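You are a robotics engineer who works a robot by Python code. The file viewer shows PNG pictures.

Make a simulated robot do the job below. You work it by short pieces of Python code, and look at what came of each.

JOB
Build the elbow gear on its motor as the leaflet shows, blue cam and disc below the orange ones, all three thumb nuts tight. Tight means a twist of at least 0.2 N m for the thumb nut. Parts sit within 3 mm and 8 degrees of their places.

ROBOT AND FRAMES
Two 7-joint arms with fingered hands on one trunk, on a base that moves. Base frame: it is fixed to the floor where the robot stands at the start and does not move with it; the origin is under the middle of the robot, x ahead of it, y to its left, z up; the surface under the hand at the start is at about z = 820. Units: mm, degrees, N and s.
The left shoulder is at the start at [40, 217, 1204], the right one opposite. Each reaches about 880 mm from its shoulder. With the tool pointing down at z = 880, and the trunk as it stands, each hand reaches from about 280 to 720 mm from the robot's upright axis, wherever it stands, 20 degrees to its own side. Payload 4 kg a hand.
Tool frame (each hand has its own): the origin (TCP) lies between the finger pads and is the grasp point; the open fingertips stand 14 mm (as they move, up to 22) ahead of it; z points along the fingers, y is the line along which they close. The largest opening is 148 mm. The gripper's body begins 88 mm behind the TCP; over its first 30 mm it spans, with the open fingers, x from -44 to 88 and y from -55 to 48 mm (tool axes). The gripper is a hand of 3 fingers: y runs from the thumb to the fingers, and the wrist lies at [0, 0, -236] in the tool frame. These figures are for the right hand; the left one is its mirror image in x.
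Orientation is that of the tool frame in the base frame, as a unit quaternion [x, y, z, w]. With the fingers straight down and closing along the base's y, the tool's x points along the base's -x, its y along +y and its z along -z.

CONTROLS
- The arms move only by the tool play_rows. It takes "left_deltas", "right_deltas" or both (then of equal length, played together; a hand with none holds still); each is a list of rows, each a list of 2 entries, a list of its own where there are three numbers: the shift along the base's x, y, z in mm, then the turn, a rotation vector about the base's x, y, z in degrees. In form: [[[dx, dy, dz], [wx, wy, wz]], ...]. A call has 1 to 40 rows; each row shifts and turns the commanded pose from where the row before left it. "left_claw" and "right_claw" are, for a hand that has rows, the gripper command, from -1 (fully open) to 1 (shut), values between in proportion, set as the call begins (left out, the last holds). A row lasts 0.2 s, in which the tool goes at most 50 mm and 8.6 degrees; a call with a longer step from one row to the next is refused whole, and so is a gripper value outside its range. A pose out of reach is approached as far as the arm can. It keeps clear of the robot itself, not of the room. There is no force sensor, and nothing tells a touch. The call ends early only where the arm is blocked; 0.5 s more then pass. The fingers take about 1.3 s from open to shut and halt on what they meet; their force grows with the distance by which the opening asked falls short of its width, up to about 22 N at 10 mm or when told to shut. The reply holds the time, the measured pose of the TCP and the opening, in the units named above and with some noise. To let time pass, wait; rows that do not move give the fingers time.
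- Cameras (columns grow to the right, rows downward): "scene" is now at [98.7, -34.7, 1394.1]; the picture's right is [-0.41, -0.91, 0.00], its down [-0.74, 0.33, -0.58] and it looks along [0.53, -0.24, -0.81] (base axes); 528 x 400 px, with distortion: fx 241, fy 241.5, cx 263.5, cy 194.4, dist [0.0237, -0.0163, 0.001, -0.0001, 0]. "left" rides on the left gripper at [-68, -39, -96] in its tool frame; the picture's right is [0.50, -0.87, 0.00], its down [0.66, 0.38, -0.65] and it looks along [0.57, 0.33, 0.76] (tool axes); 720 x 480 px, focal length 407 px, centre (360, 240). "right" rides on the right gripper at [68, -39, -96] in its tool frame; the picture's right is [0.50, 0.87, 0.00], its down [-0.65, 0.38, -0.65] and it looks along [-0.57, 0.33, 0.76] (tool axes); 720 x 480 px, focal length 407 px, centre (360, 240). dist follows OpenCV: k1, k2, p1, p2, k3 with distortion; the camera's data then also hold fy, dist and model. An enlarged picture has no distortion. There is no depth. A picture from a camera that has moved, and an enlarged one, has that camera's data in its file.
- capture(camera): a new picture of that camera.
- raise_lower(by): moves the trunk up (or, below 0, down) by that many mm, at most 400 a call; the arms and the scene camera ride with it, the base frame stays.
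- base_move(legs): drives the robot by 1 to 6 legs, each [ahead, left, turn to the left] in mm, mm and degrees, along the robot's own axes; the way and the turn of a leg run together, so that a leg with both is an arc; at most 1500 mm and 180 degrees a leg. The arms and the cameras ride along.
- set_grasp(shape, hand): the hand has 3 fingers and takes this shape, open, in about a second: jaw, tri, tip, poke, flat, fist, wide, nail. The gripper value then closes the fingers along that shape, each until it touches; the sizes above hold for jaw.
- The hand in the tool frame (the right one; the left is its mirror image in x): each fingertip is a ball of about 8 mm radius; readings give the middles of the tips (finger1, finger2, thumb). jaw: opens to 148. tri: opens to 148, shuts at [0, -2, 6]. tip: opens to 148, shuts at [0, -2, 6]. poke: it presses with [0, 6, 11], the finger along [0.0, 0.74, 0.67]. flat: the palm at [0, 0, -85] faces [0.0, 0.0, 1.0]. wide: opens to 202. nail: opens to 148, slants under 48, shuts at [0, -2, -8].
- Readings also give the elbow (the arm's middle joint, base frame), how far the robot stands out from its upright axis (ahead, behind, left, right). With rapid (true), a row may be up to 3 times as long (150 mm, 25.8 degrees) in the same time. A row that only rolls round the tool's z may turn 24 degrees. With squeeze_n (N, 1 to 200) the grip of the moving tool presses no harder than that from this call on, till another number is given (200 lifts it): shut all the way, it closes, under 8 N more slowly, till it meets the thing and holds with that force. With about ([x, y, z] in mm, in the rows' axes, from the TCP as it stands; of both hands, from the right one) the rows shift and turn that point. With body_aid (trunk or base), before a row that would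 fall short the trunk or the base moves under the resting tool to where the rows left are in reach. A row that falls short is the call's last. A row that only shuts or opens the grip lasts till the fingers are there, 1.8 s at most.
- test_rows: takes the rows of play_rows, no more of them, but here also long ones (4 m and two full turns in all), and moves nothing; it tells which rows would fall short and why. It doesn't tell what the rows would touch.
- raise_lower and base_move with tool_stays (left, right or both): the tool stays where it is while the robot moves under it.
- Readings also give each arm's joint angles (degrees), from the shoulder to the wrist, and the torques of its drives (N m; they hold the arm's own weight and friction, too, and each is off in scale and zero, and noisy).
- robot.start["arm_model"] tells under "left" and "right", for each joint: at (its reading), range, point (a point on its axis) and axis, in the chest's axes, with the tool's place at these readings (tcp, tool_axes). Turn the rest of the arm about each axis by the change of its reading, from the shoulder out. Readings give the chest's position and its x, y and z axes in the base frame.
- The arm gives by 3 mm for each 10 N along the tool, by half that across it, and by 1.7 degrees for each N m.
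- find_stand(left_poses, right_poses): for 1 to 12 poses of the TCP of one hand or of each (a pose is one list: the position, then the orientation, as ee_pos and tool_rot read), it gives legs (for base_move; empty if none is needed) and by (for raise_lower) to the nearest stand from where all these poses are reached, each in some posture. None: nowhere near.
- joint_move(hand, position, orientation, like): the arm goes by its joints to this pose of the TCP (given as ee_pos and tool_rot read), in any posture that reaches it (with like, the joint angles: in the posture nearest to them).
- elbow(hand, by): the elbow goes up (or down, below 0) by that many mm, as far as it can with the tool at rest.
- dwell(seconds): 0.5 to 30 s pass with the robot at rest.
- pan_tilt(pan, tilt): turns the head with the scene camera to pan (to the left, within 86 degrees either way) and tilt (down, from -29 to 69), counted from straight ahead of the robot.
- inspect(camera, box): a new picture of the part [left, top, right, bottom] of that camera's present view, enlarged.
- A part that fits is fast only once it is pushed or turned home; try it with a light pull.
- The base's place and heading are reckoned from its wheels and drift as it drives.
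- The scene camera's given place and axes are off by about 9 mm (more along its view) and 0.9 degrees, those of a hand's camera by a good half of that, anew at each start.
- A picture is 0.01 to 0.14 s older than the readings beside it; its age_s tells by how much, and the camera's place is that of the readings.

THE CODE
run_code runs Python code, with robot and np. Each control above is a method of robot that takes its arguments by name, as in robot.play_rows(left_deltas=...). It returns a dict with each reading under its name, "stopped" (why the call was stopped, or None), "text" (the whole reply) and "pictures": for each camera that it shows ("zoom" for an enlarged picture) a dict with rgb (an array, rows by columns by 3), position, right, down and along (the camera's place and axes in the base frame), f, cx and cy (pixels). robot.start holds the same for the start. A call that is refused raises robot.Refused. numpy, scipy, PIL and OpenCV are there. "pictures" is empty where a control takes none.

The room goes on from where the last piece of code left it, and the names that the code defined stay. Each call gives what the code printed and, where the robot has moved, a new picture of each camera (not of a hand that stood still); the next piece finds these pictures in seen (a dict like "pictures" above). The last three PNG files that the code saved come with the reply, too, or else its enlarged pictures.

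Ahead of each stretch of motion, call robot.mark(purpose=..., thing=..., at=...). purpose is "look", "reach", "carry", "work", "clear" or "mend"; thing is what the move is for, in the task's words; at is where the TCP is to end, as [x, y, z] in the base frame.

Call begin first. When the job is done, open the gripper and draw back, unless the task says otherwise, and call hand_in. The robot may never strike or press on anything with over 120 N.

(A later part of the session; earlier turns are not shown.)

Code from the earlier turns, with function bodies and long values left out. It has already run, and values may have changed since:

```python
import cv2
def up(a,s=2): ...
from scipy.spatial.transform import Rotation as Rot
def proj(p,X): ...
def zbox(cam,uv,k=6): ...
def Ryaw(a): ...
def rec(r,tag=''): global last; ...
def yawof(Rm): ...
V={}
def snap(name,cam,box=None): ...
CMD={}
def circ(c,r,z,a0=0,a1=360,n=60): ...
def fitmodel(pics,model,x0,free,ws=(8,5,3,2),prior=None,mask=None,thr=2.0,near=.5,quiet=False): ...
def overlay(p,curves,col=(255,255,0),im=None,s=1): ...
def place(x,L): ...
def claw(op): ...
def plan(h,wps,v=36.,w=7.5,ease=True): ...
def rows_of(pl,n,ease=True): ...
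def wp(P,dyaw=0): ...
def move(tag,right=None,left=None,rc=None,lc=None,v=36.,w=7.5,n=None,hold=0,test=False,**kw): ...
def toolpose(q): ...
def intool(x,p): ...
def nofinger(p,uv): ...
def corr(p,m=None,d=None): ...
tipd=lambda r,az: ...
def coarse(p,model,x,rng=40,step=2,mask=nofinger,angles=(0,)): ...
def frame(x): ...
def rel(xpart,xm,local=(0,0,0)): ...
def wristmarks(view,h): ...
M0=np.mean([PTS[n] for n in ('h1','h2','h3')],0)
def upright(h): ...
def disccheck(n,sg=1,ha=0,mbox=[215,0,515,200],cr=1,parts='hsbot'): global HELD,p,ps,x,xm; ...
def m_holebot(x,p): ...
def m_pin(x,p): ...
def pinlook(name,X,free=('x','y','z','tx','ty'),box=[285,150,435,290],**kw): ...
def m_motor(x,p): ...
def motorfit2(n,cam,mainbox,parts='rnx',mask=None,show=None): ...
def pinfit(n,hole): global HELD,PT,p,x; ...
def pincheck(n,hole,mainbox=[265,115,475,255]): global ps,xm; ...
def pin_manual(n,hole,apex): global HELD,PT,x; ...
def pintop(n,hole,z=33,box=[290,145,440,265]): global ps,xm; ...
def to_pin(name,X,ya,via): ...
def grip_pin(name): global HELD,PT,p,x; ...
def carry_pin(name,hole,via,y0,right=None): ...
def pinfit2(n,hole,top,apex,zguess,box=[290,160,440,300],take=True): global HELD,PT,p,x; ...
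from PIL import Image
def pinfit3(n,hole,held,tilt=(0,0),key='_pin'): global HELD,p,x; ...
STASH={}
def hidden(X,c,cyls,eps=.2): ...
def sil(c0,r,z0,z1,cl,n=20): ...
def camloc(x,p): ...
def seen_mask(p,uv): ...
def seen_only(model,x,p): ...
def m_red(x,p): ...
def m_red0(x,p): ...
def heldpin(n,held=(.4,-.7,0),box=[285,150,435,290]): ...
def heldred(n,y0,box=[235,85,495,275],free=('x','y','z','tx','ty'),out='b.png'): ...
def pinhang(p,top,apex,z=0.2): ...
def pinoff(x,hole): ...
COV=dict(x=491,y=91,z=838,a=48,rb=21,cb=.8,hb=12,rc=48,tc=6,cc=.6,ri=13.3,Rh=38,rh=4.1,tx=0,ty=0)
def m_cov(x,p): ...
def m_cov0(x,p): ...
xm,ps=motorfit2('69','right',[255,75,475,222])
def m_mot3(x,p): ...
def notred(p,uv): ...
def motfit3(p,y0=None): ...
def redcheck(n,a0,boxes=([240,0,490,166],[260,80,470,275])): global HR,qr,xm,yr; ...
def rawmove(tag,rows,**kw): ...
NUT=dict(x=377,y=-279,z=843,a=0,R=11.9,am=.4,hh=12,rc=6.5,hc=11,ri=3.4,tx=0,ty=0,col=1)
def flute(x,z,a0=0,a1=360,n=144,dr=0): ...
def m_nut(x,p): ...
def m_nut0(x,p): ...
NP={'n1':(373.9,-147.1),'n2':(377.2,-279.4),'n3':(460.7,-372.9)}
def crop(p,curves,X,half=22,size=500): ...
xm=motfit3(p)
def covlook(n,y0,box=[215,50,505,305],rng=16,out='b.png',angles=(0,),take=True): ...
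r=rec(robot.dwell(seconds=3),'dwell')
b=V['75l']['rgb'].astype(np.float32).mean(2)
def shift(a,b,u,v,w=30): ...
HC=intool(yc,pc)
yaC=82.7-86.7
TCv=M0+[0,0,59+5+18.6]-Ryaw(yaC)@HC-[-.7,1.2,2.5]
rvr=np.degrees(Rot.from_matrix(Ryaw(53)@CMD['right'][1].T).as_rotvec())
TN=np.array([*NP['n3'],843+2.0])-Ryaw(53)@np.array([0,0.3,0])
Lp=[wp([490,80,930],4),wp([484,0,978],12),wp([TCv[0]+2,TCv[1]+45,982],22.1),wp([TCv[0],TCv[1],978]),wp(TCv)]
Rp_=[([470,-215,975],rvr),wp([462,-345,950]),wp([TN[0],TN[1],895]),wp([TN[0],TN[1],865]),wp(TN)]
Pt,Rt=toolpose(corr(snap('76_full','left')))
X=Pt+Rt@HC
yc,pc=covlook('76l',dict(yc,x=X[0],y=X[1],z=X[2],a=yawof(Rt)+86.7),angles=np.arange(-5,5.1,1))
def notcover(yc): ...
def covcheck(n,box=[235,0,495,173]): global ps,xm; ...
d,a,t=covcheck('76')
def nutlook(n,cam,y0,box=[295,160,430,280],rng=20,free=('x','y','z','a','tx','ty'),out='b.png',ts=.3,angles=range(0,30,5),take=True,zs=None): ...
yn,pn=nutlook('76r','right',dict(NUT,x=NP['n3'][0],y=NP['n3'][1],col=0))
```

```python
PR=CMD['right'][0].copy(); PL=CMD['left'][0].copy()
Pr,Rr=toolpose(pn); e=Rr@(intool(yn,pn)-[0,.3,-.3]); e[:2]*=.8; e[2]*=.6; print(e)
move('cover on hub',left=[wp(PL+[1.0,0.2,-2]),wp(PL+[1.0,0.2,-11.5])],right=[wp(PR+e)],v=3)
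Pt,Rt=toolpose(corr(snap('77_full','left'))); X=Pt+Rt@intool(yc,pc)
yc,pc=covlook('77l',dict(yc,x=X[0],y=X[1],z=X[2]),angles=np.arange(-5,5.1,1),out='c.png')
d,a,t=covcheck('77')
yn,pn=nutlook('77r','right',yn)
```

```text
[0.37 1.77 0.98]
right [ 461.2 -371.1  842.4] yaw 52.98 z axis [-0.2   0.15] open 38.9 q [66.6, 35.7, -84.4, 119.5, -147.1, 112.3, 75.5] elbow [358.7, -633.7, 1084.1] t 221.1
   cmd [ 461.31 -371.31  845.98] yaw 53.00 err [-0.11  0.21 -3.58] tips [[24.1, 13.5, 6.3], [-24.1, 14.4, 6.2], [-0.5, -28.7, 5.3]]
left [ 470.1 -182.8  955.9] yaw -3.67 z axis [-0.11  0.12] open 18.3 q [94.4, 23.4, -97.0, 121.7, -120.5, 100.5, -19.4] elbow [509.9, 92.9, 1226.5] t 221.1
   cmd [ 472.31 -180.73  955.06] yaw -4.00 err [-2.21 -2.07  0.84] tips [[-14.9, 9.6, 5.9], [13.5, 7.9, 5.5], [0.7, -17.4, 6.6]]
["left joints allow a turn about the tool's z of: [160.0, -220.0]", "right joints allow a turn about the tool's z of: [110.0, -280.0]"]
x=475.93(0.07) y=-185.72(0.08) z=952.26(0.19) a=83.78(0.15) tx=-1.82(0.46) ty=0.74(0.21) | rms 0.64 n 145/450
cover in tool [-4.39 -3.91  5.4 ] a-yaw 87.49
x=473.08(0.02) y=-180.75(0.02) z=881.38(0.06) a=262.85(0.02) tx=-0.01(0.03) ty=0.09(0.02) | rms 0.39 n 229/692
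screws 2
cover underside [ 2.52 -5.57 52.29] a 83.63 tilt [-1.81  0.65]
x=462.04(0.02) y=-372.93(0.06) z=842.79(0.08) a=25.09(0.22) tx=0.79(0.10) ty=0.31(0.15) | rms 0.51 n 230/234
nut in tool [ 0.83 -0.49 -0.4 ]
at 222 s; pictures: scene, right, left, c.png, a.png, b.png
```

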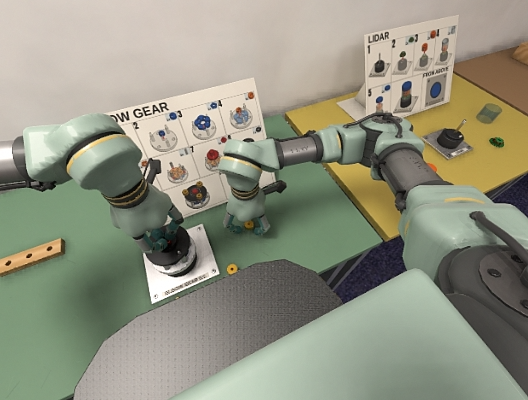

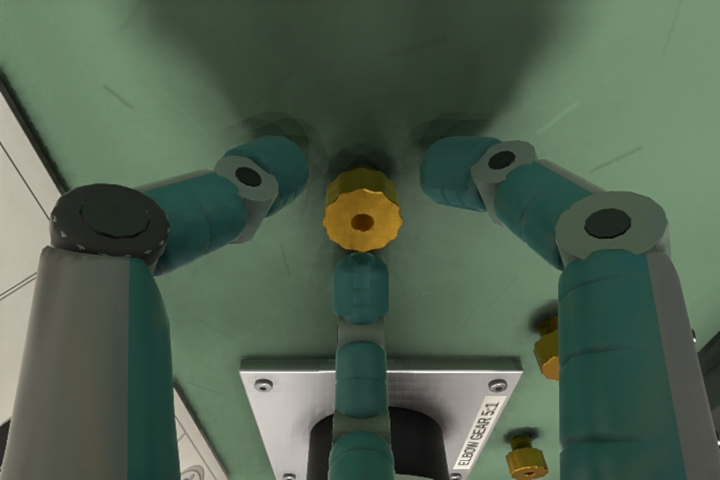

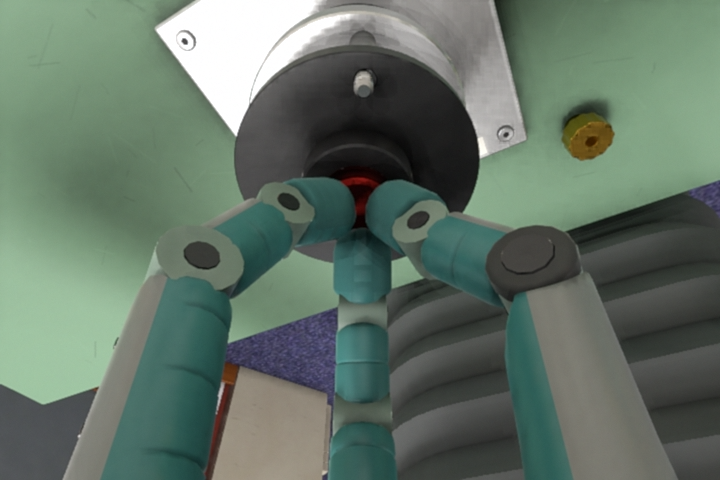

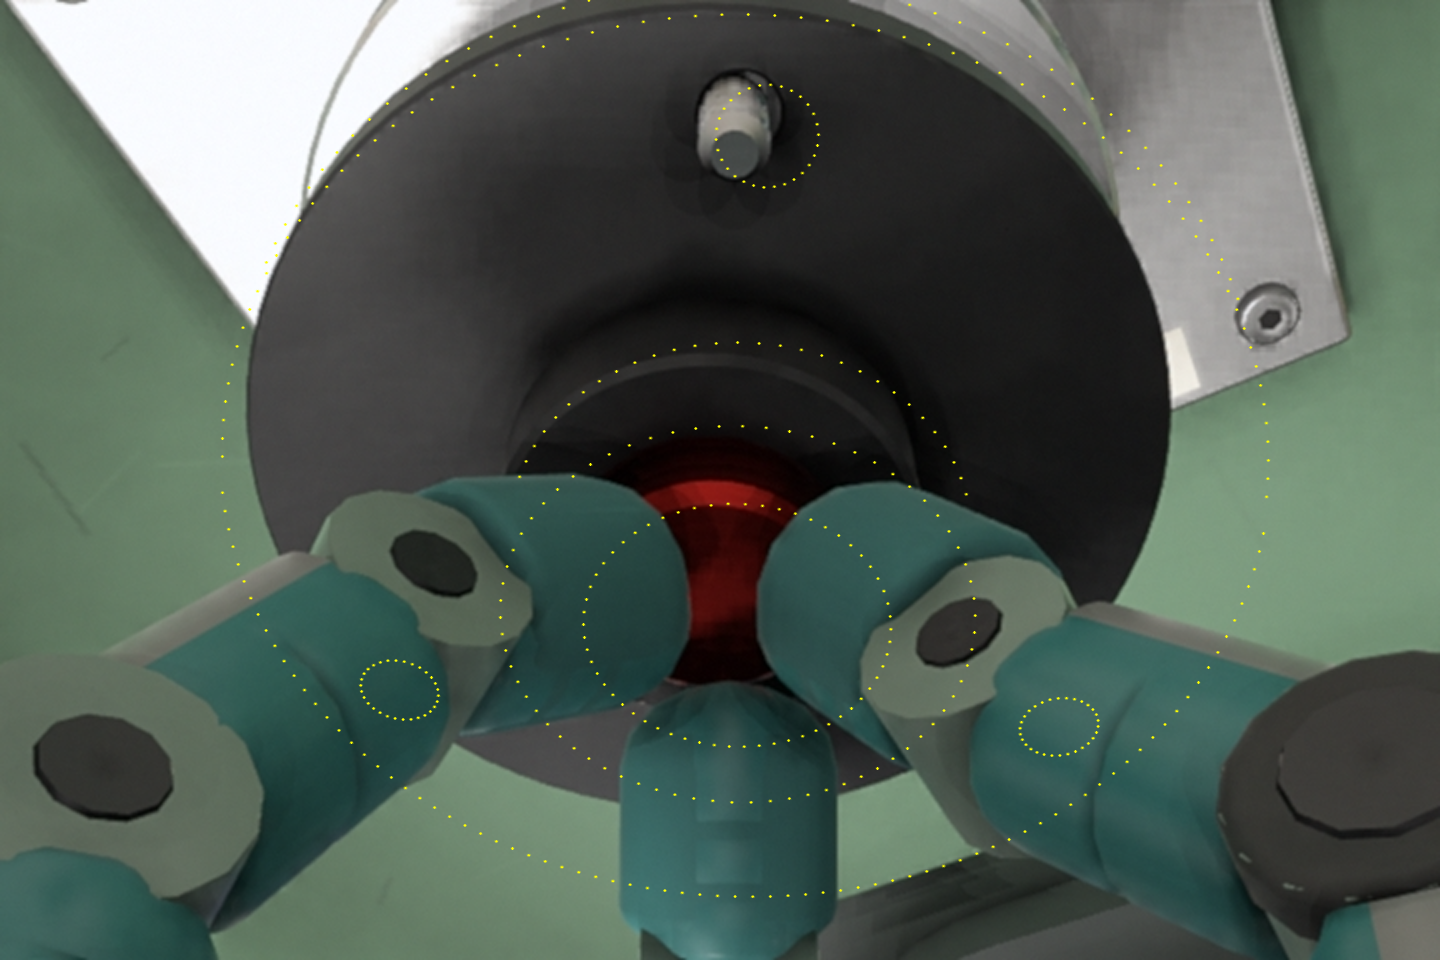

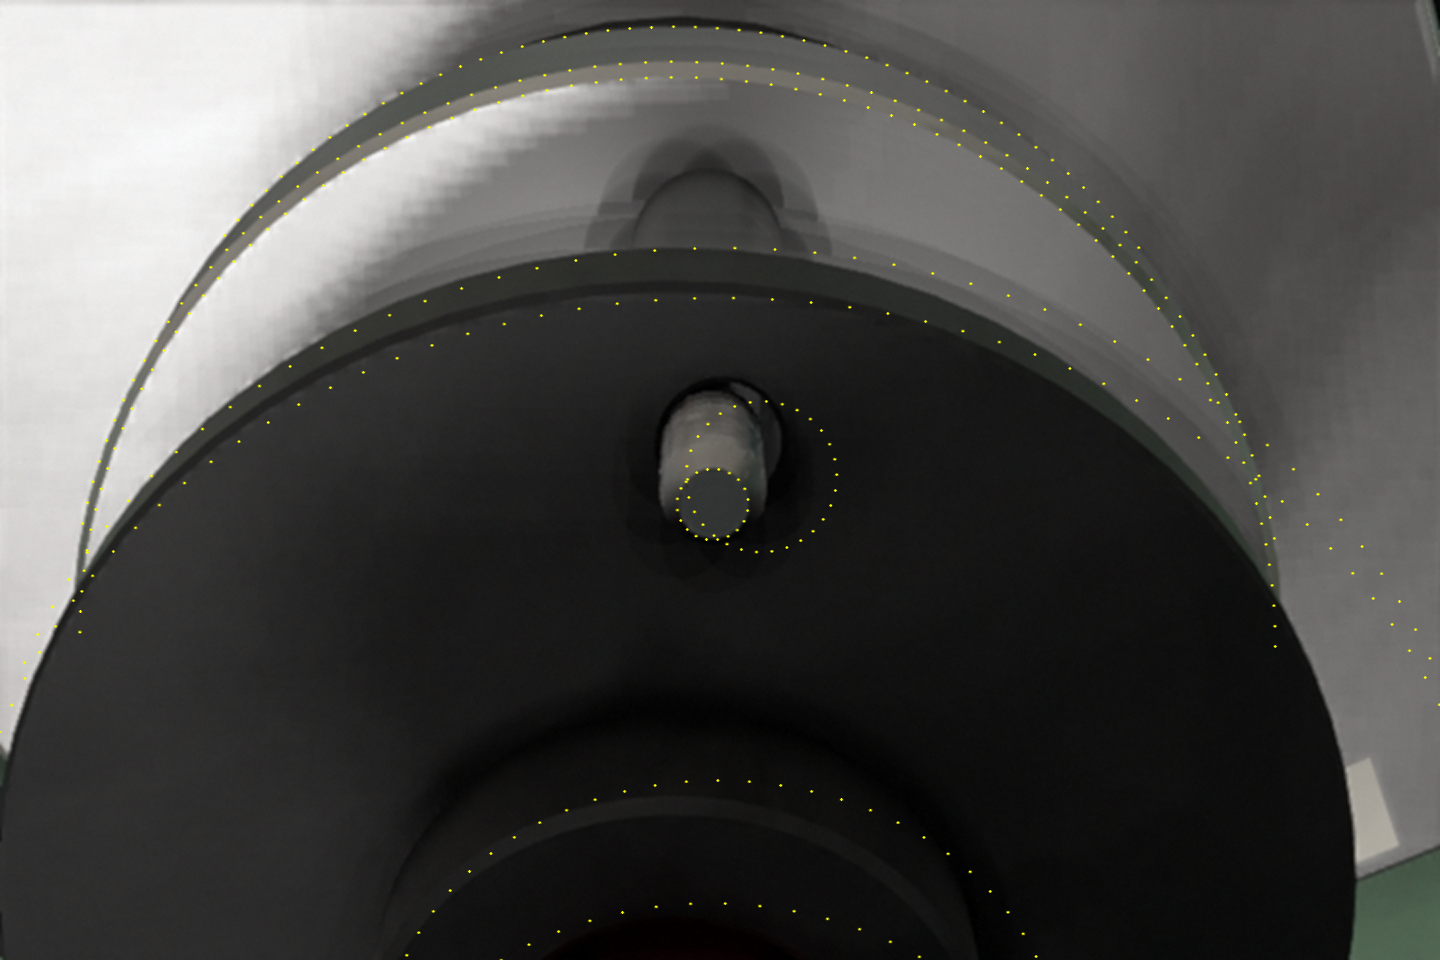

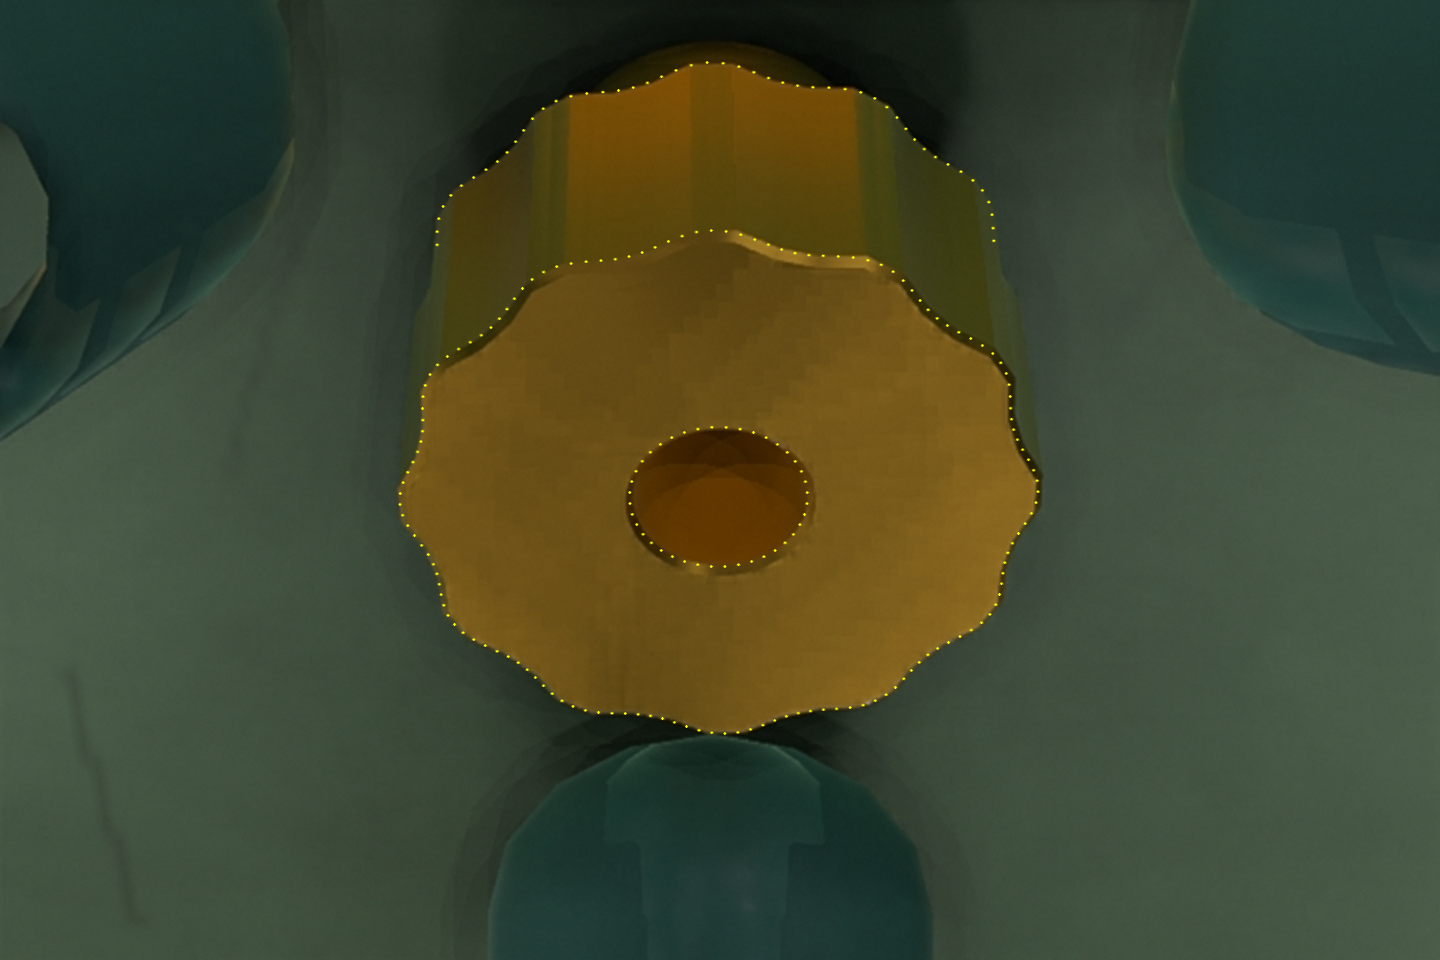

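```python
def m_cov2(x,p):
    cl,az=camloc(x,p); zf=-x['hb']; zb=zf-x['tc']
    L=[circ((0,0),x['rb']-x['cb'],0,az-70,az+70,40),circ((0,0),x['rb'],-x['cb'],az-70,az+70,40)]
    L+=[circ((0,0),x['rc']-x['cc'],zf,az-60,az+60,60),circ((0,0),x['rc']-x['cc']*.5,zf-x['cc']*.5,az+75,az+285,110),circ((0,0),x['rc'],zb+.6,az-50,az+50,50)]
    STASH['last']=(L,cl,[(0,0,x['rb'],zf,-x['cb']-.1),(0,0,12,0,6)]); return place(x,L)
p=corr(V['77l']); y=dict(COV,x=xm['x'],y=xm['y'],z=xm['z']+33+18.6,a=82.7)
y=coarse(p,m_cov2,y,rng=10,step=1)
y=fitmodel([p,ps[0]],m_cov2,y,['x','y','z','tx','ty'],ws=(6,5,4,3,2),mask=seen_mask,thr=.7,prior=dict(tx=(0,3),ty=(0,3)))
print('cover top',rel(y,xm),'under',rel(y,xm,(0,0,-18.6))[0]); ycs=y
Image.fromarray(overlay(p,seen_only(m_cov2,y,p),s=2)).save('a.png')
Image.fromarray(up(snap('77s','scene',zbox('scene',(170,250)))['rgb'],2)).save('b.png')
Image.fromarray(snap('77_stud','left',zbox('left',(364,85)))['rgb']).save('c.png')
```

```text
x=472.77(0.02) y=-180.62(0.02) z=932.47(0.06) tx=0.10(0.07) ty=-0.02(0.07) | rms 0.35 n 385/600
cover top (array([-0.39,  0.13, 51.08]), np.float64(82.54950103783341), array([ 0.11, -0.11])) under [-0.35  0.16 32.48]
at 222 s; pictures: a.png, b.png, c.png
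```

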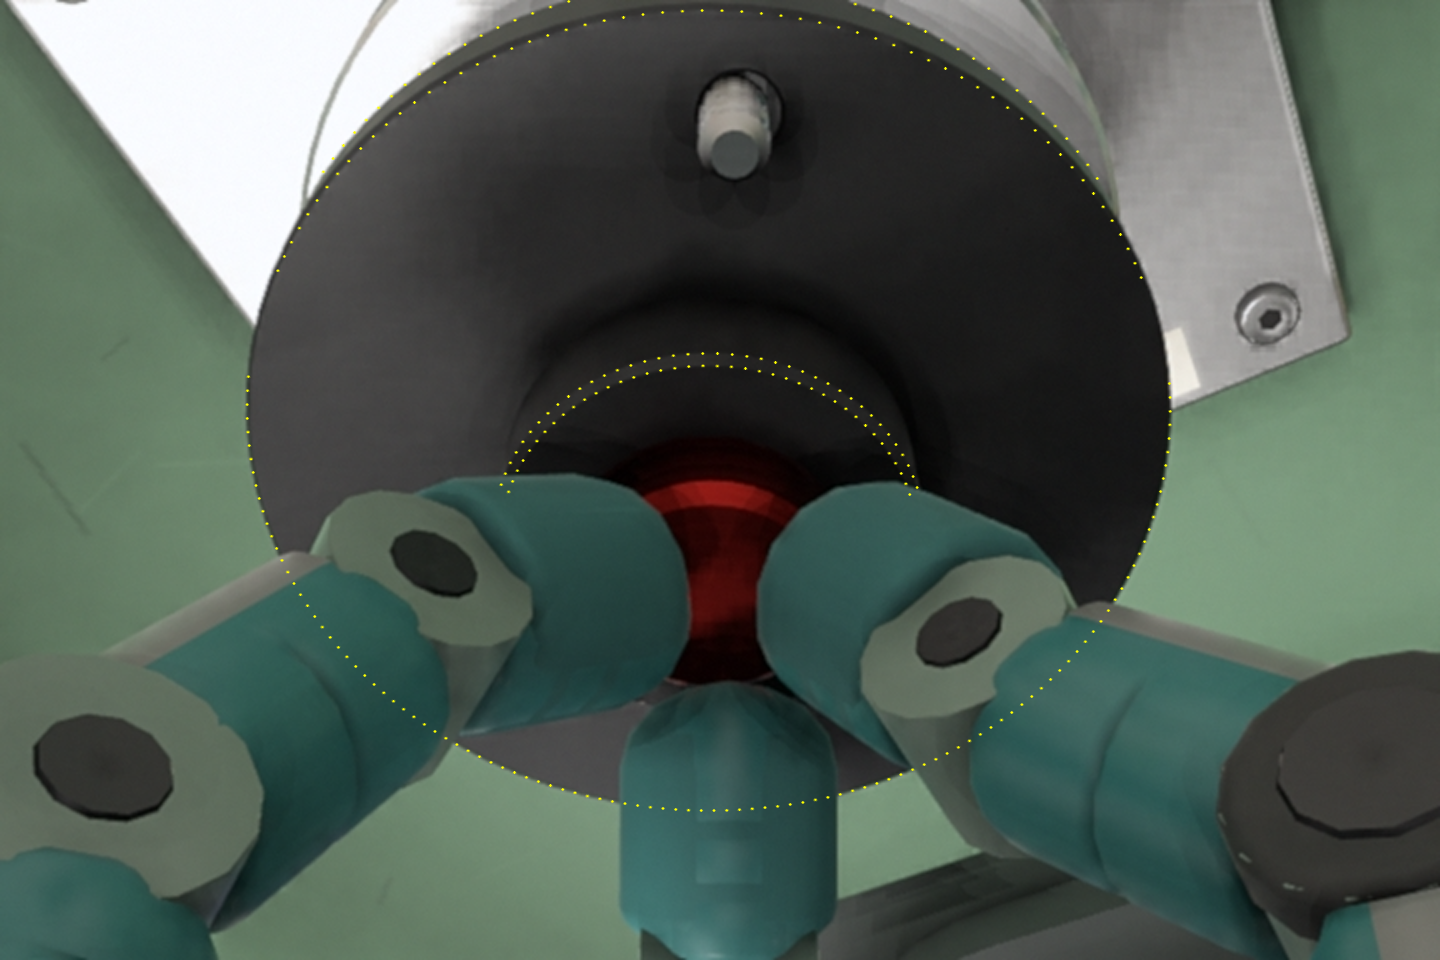

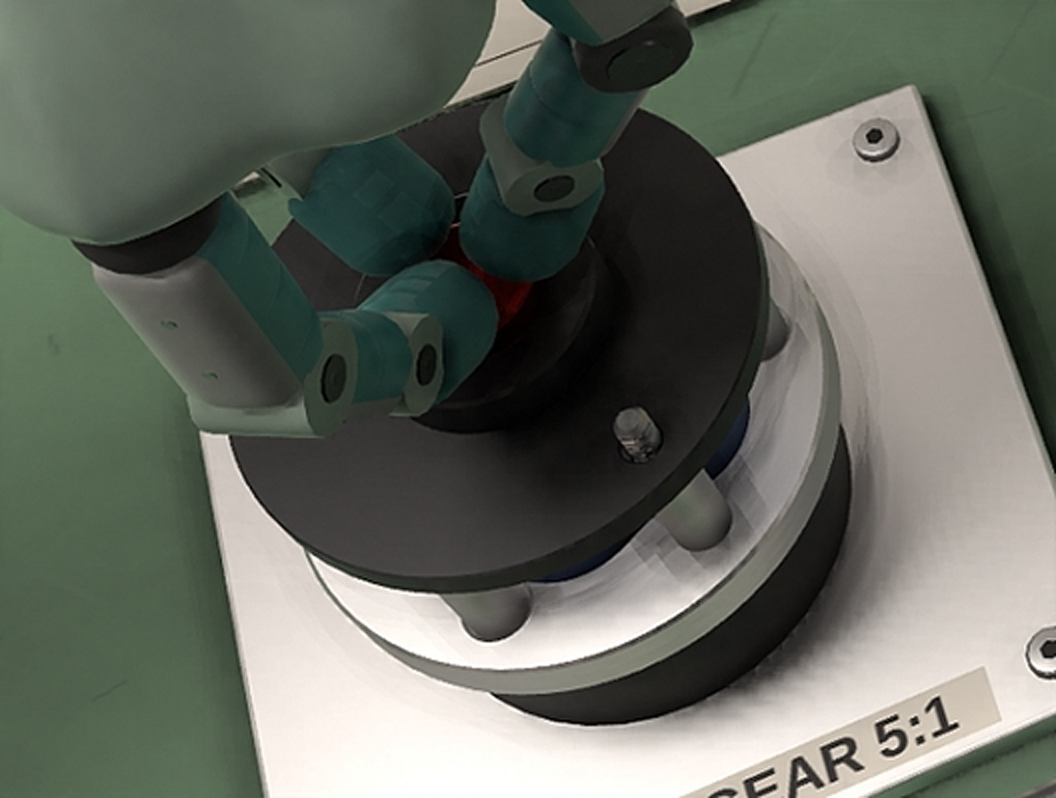

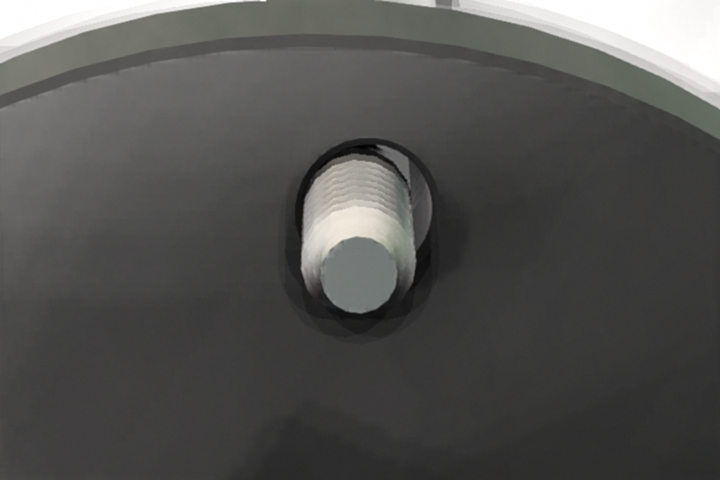

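```python
PR=CMD['right'][0].copy(); PL=CMD['left'][0].copy()
Pr,Rr=toolpose(pn); e=Rr@(intool(yn,pn)-[-.25,.45,-.4]); e[:2]*=.6; print(e)
Lp=[wp(PL+[0,0,22]),wp([478,-60,1010],50),wp([480,90,1015],59)]
plL=plan('left',Lp,v=30,w=8.4); n=int(np.ceil(plL[2][-1]+1.4)); rowsL=[[[0,0,1.],[0,0,0]]]+rows_of(plL,n)
rowsR=[[list(map(float,e)),[0,0,0]]]+[[[0,0,0],[0,0,0]]]*n
print(robot.test_rows(left_deltas=rowsL,right_deltas=rowsR)['text'])
robot.mark(purpose='clear',thing='cover',at=[480,90,1016])
rawmove('left away, grip n3',dict(left=rowsL,right=rowsR),left_claw=claw(40),right_claw=1,squeeze_n=4)
yn,pn=nutlook('78r','right',yn,ts=2)
q=corr(snap('78left','left')); uv=proj(q,M0+[0,0,45])[0]; print(uv)
Image.fromarray(snap('78l','left',zbox('left',uv,5))['rgb']).save('c.png')
Image.fromarray(up(snap('78s','scene',zbox('scene',(170,250)))['rgb'],2)).save('a.png')
```

```text
[ 0.06 -0.86  0.  ]
every row is in reach
left fingertips at the last pose, as now bent (base frame): [[472.0, 98.0, 1012.0], [477.0, 82.0, 1012.0], [489.0, 93.0, 1012.0]]
right fingertips at the last pose, as now bent (base frame): [[436.0, -382.0, 838.0], [465.0, -344.0, 838.0], [484.0, -389.0, 838.0]]
left [ 477.7   91.1 1017.9] yaw 105.27 z axis [-0.05 -0.25] open 39.9 q [96.5, 70.7, -86.3, 130.5, -121.7, 118.0, 43.2] elbow [342.1, 334.1, 1220.6] t 226.2
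   cmd [ 480.   90. 1016.] yaw 105.00 err [-2.3  1.1  1.9] tips [[-23.7, 13.5, 6.3], [24.2, 13.6, 6.5], [-0.8, -28.0, 6.6]] tq [10.66, -1.31, 6.53, -1.36, 0.03, -0.02, -0.02]
right [ 460.9 -372.4  842.9] yaw 52.98 z axis [-0.31  0.1 ] open 19.3 q [66.6, 35.8, -84.4, 119.3, -147.0, 112.1, 75.1] elbow [360.1, -633.4, 1082.9] t 226.2
   cmd [ 461.36 -372.17  845.98] yaw 53.00 err [-0.46 -0.23 -3.08] tips [[16.6, 8.9, 6.2], [-16.3, 8.3, 6.1], [0.8, -17.6, 6.0]] tq [17.02, 2.15, 4.06, 1.95, 0.05, -0.04, -0.07]
["left joints allow a turn about the tool's z of: [220.0, -160.0]", "right joints allow a turn about the tool's z of: [110.0, -280.0]"]
x=460.26(0.03) y=-371.80(0.13) z=842.87(0.18) a=42.42(0.51) tx=1.49(0.27) ty=-0.65(0.33) | rms 0.64 n 109/234
nut in tool [0.61 0.42 0.04]
[428.35 392.21]
at 226 s; pictures: scene, right, left, b.png, c.png, a.png
```

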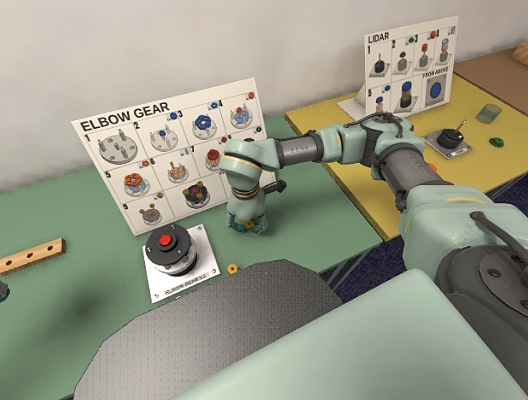

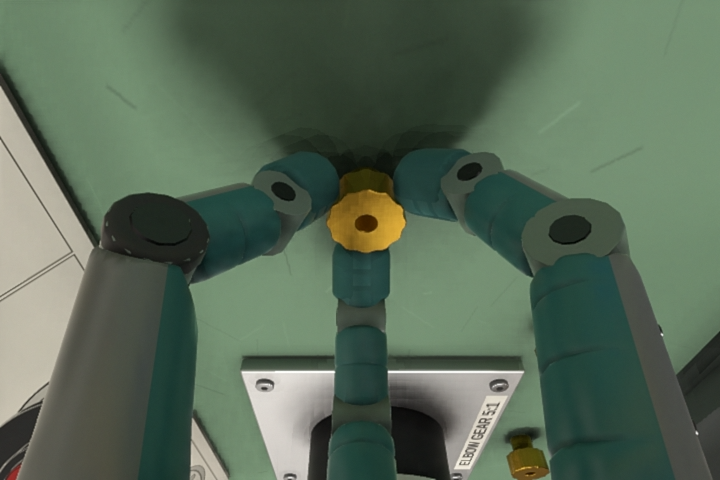

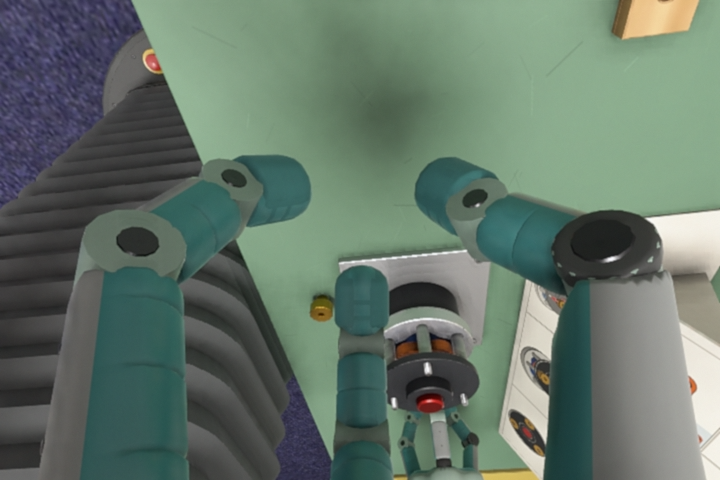

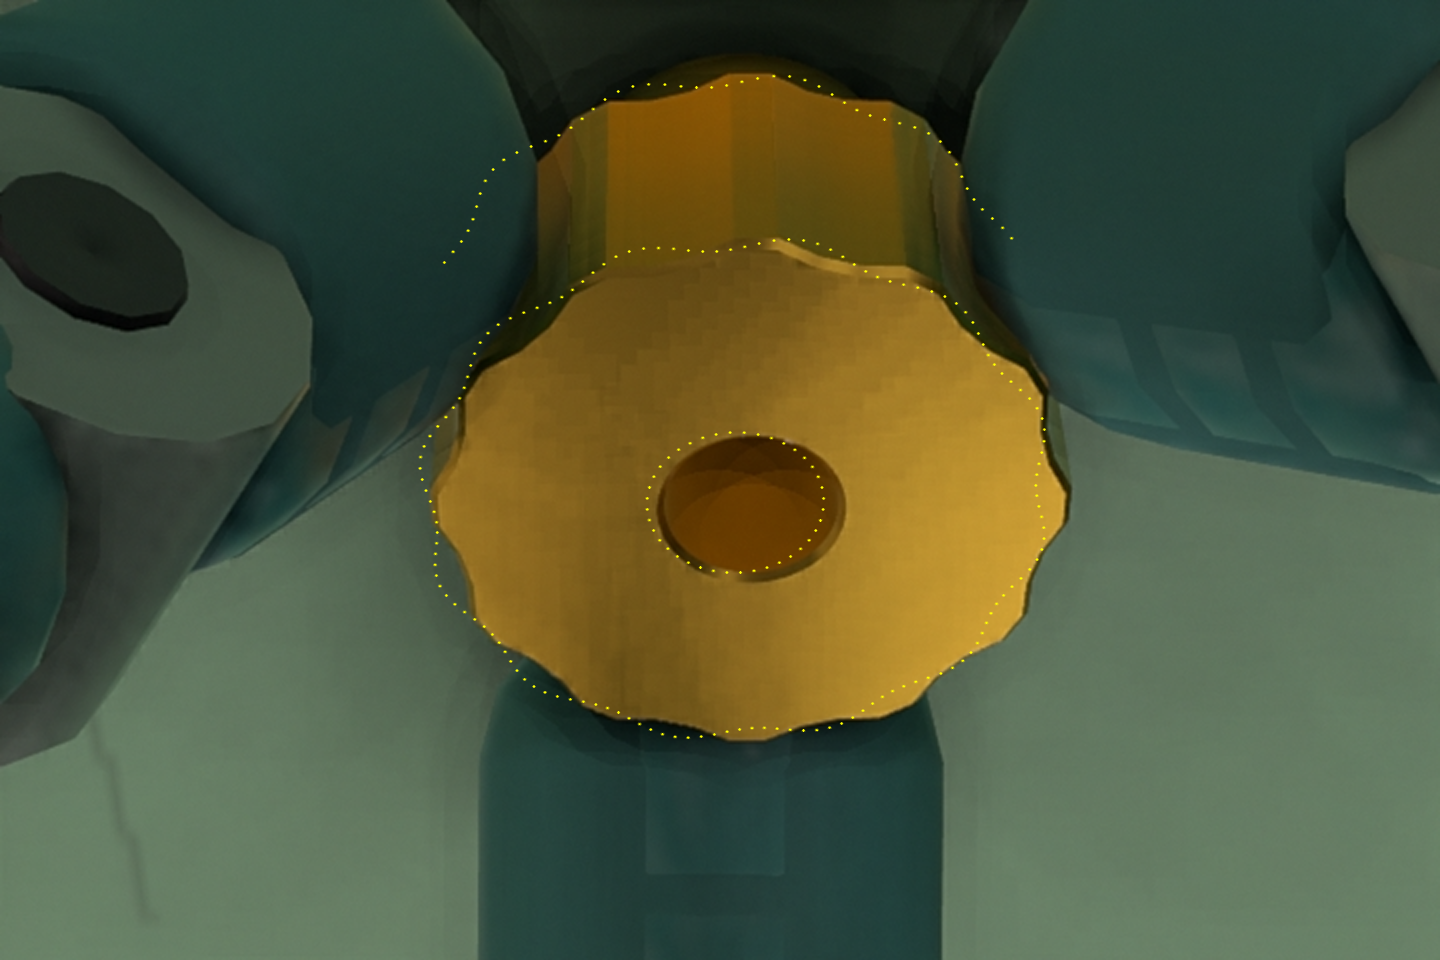

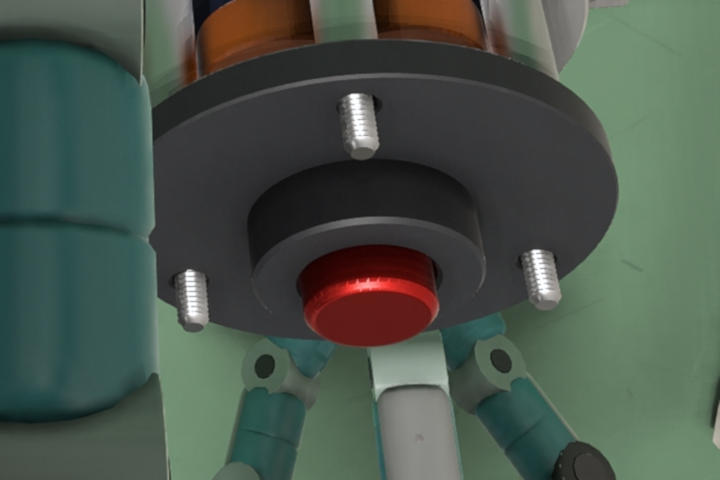

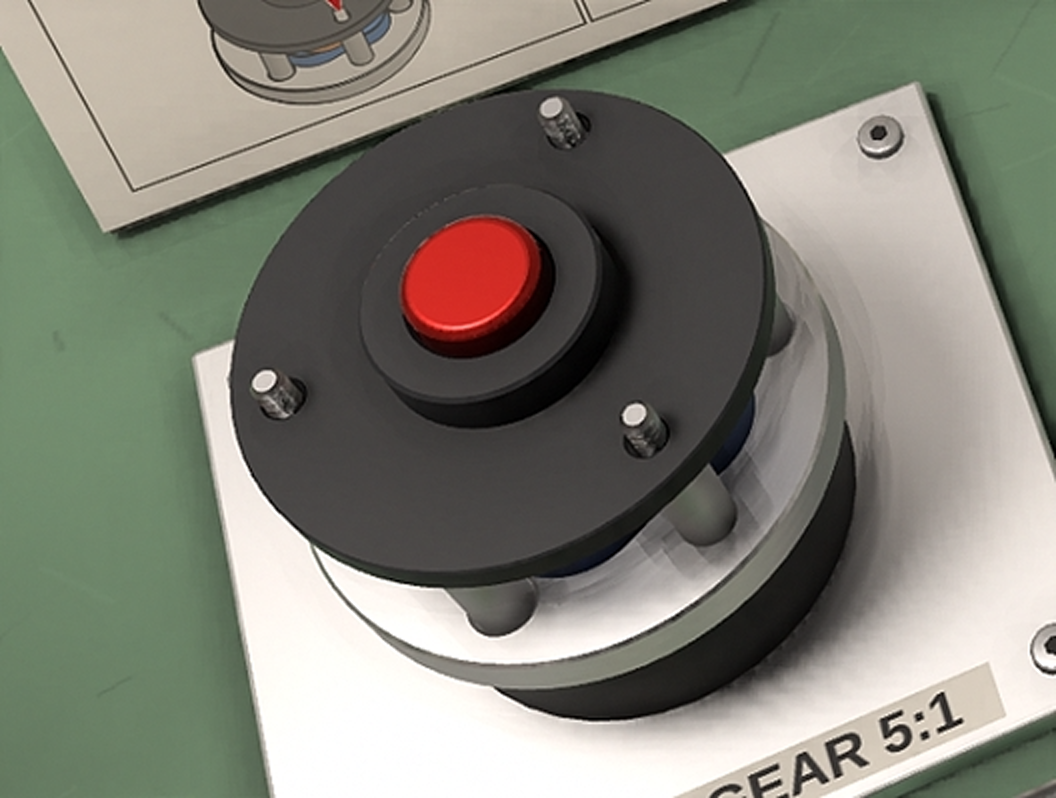

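```python
def nutlook(n,cam,y0,box=[295,160,430,280],rng=30,free=('x','y','z','a','tx','ty'),out='b.png',ts=.3,take=True,zs=None,s=2):
    if take: snap(n,cam,box)
    p=corr(V[n]); top=lambda x,p:m_nut(x,p)[:2]
    y=coarse(p,top,y0,rng=rng,step=2,angles=np.arange(-15,15,3),mask=None); y=coarse(p,top,y,rng=3,step=1,angles=(-3,-2,-1,0,1,2,3),mask=None)
    y=fitmodel([p],m_nut,y,['x','y','z','a'],ws=(6,4),mask=seen_mask,thr=.8,quiet=True,prior=dict(z=(y0['z'],zs or 1.5)))
    pr=dict(tx=(y0['tx'],ts),ty=(y0['ty'],ts))
    if zs: pr['z']=(y0['z'],zs)
    y=fitmodel([p],m_nut,y,list(free),ws=(8,5,4,3,2),mask=seen_mask,thr=.8,prior=pr)
    Pt,Rt=toolpose(p); Pn,Rn=frame(y)
    print('nut in tool',intool(y,p),'foot',Rt.T@(Pn-23*Rn[:,2]-Pt),'a-yaw',round((y['a']-yawof(Rt))%30,1)); Image.fromarray(overlay(p,seen_only(m_nut,y,p),s=s)).save(out); return y,p
yn,pn=nutlook('78r','right',dict(yn,tx=0,ty=0,a=25,z=842.8),ts=2,take=False)
STUD={k:M0+38*tipd(1,a)+[0,0,49] for k,a in dict(A=82.7,B=322.7,C=202.7).items()}; print(STUD)
for k in 'ABC':
    for yaw in (300,310):
        Lq=[wp([460,-372,900]),wp([*STUD[k][:2],960],yaw-53)]
        print(k,yaw,end=' '); move('t',right=Lq,w=8.5,test=True)
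```

```text
x=459.68(0.02) y=-371.72(0.06) z=842.89(0.09) a=23.27(0.23) tx=1.30(0.12) ty=-0.26(0.17) | rms 0.50 n 186/234
nut in tool [0.9  0.93 0.02] foot [ 0.35  1.04 23.02] a-yaw 0.3
{'A': array([ 476.91, -143.39,  930.59]), 'B': array([ 502.31, -204.11,  930.59]), 'C': array([ 437.02, -195.74,  930.59])}
A 300 32 every row is in reach
right fingertips at the last pose, as now bent (base frame): [[477.0, -123.0, 953.0], [494.0, -151.0, 953.0], [462.0, -151.0, 953.0]]
A 310 34 every row is in reach
right fingertips at the last pose, as now bent (base frame): [[472.0, -123.0, 951.0], [494.0, -148.0, 951.0], [463.0, -153.0, 951.0]]
B 300 32 every row is in reach
right fingertips at the last pose, as now bent (base frame): [[504.0, -184.0, 953.0], [520.0, -212.0, 953.0], [489.0, -212.0, 953.0]]
B 310 34 every row is in reach
right fingertips at the last pose, as now bent (base frame): [[500.0, -185.0, 951.0], [521.0, -210.0, 951.0], [490.0, -215.0, 951.0]]
C 300 32 every row is in reach
right fingertips at the last pose, as now bent (base frame): [[437.0, -175.0, 953.0], [453.0, -204.0, 953.0], [422.0, -203.0, 953.0]]
C 310 34 every row is in reach
right fingertips at the last pose, as now bent (base frame): [[435.0, -176.0, 951.0], [456.0, -201.0, 951.0], [425.0, -206.0, 951.0]]
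at 226 s; pictures: scene, b.png
```

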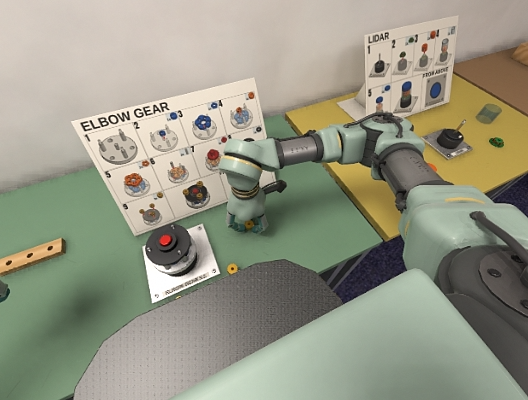

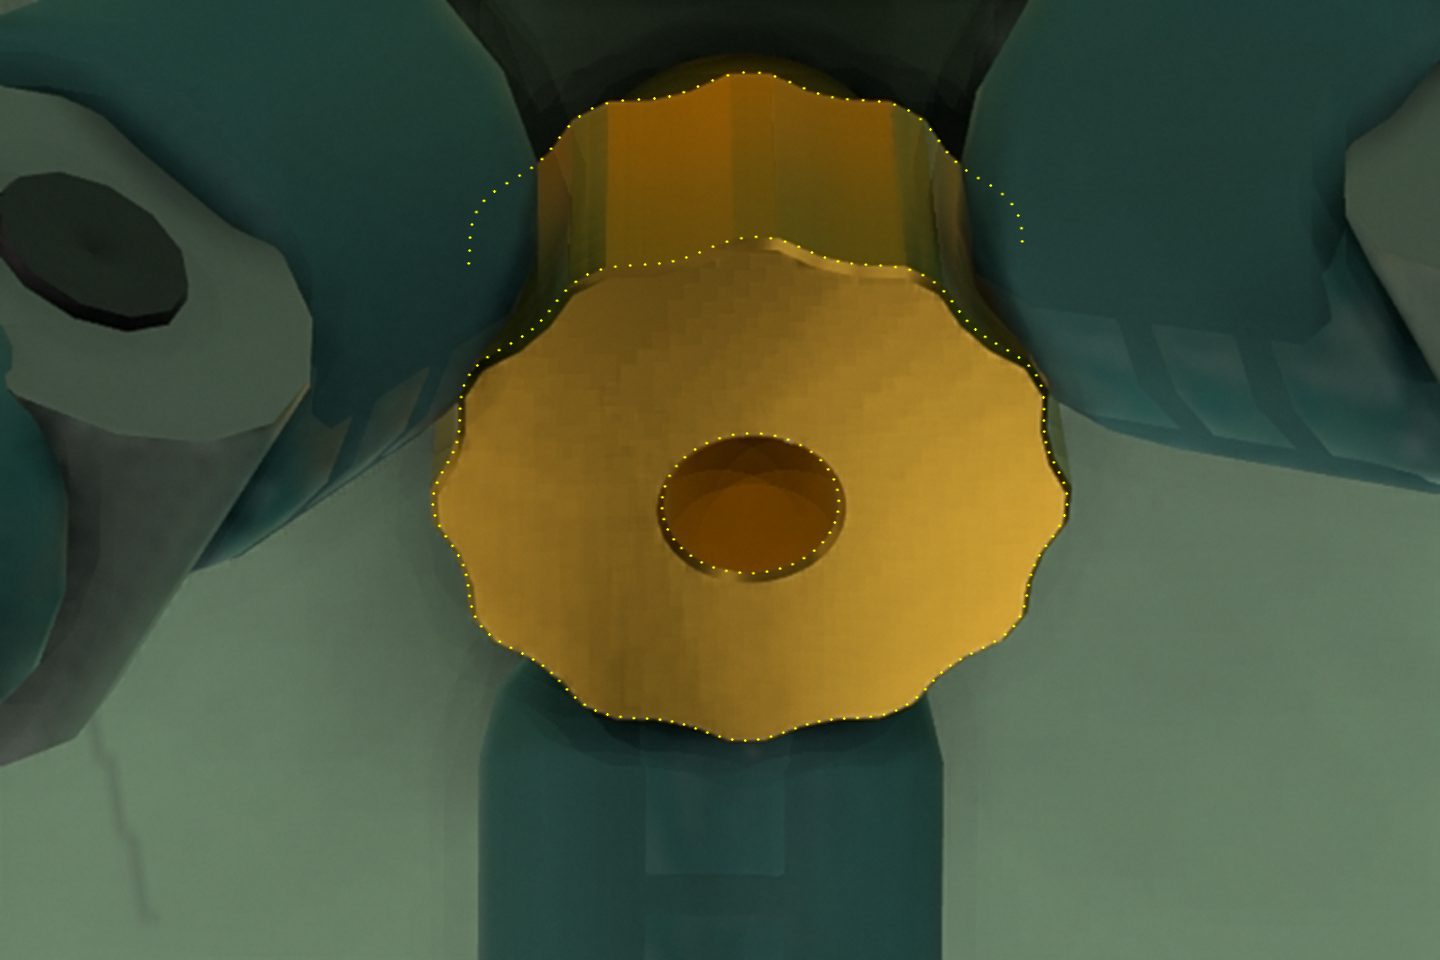

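```python
HN=intool(yn,pn); PR=CMD['right'][0].copy(); Y0=312
TS=STUD['B']+[0,0,4+23+2.5]-Ryaw(Y0)@HN; print(TS)
Rp_=[wp(PR+[0,0,16],4),wp(PR+[5,12,85],75),wp([488,-275,972],100),wp([TS[0],TS[1]-4,972],65),wp(TS,15)]
robot.mark(purpose='carry',thing='thumb nut',at=list(TS))
move('carry n3',right=Rp_,v=8*3,w=8.2)
Pt,Rt=toolpose(corr(snap('79_full','right'))); X=Pt+Rt@HN
yn,pn=nutlook('79r','right',dict(yn,x=X[0],y=X[1],z=X[2],a=yawof(Rt),tx=0,ty=0),ts=2,s=1)
q=corr(snap('79left','left')); uv=proj(q,STUD['B']+[-10,10,5])[0]
Image.fromarray(up(snap('79l','left',zbox('left',uv))['rgb'],2)).save('c.png')
Image.fromarray(up(snap('79w','right',[200,10,520,260])['rgb'],2)).save('a.png')
```

```text
[ 502.22 -205.39  960.11]
right [ 502.2 -205.6  958.8] yaw -48.31 z axis [-0.15 -0.06] open 19.8 q [102.8, 6.9, -107.4, 104.0, -105.8, 85.2, -160.1] elbow [451.7, -469.8, 1279.7] t 233.6
   cmd [ 502.22 -205.39  960.11] yaw -48.00 err [-0.02 -0.21 -1.31] tips [[16.4, 10.4, 5.7], [-16.3, 8.3, 6.1], [0.1, -17.3, 6.4]]
["right joints allow a turn about the tool's z of: [360.0, -10.0]"]
x=501.81(0.08) y=-204.20(0.03) z=958.25(0.12) a=-49.21(0.31) tx=-0.56(0.21) ty=0.60(0.15) | rms 0.57 n 171/234
nut in tool [ 0.86  1.29 -0.42] foot [ 0.78  1.   22.58] a-yaw 29.0
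at 234 s; pictures: scene, right, b.png, c.png, a.png
```

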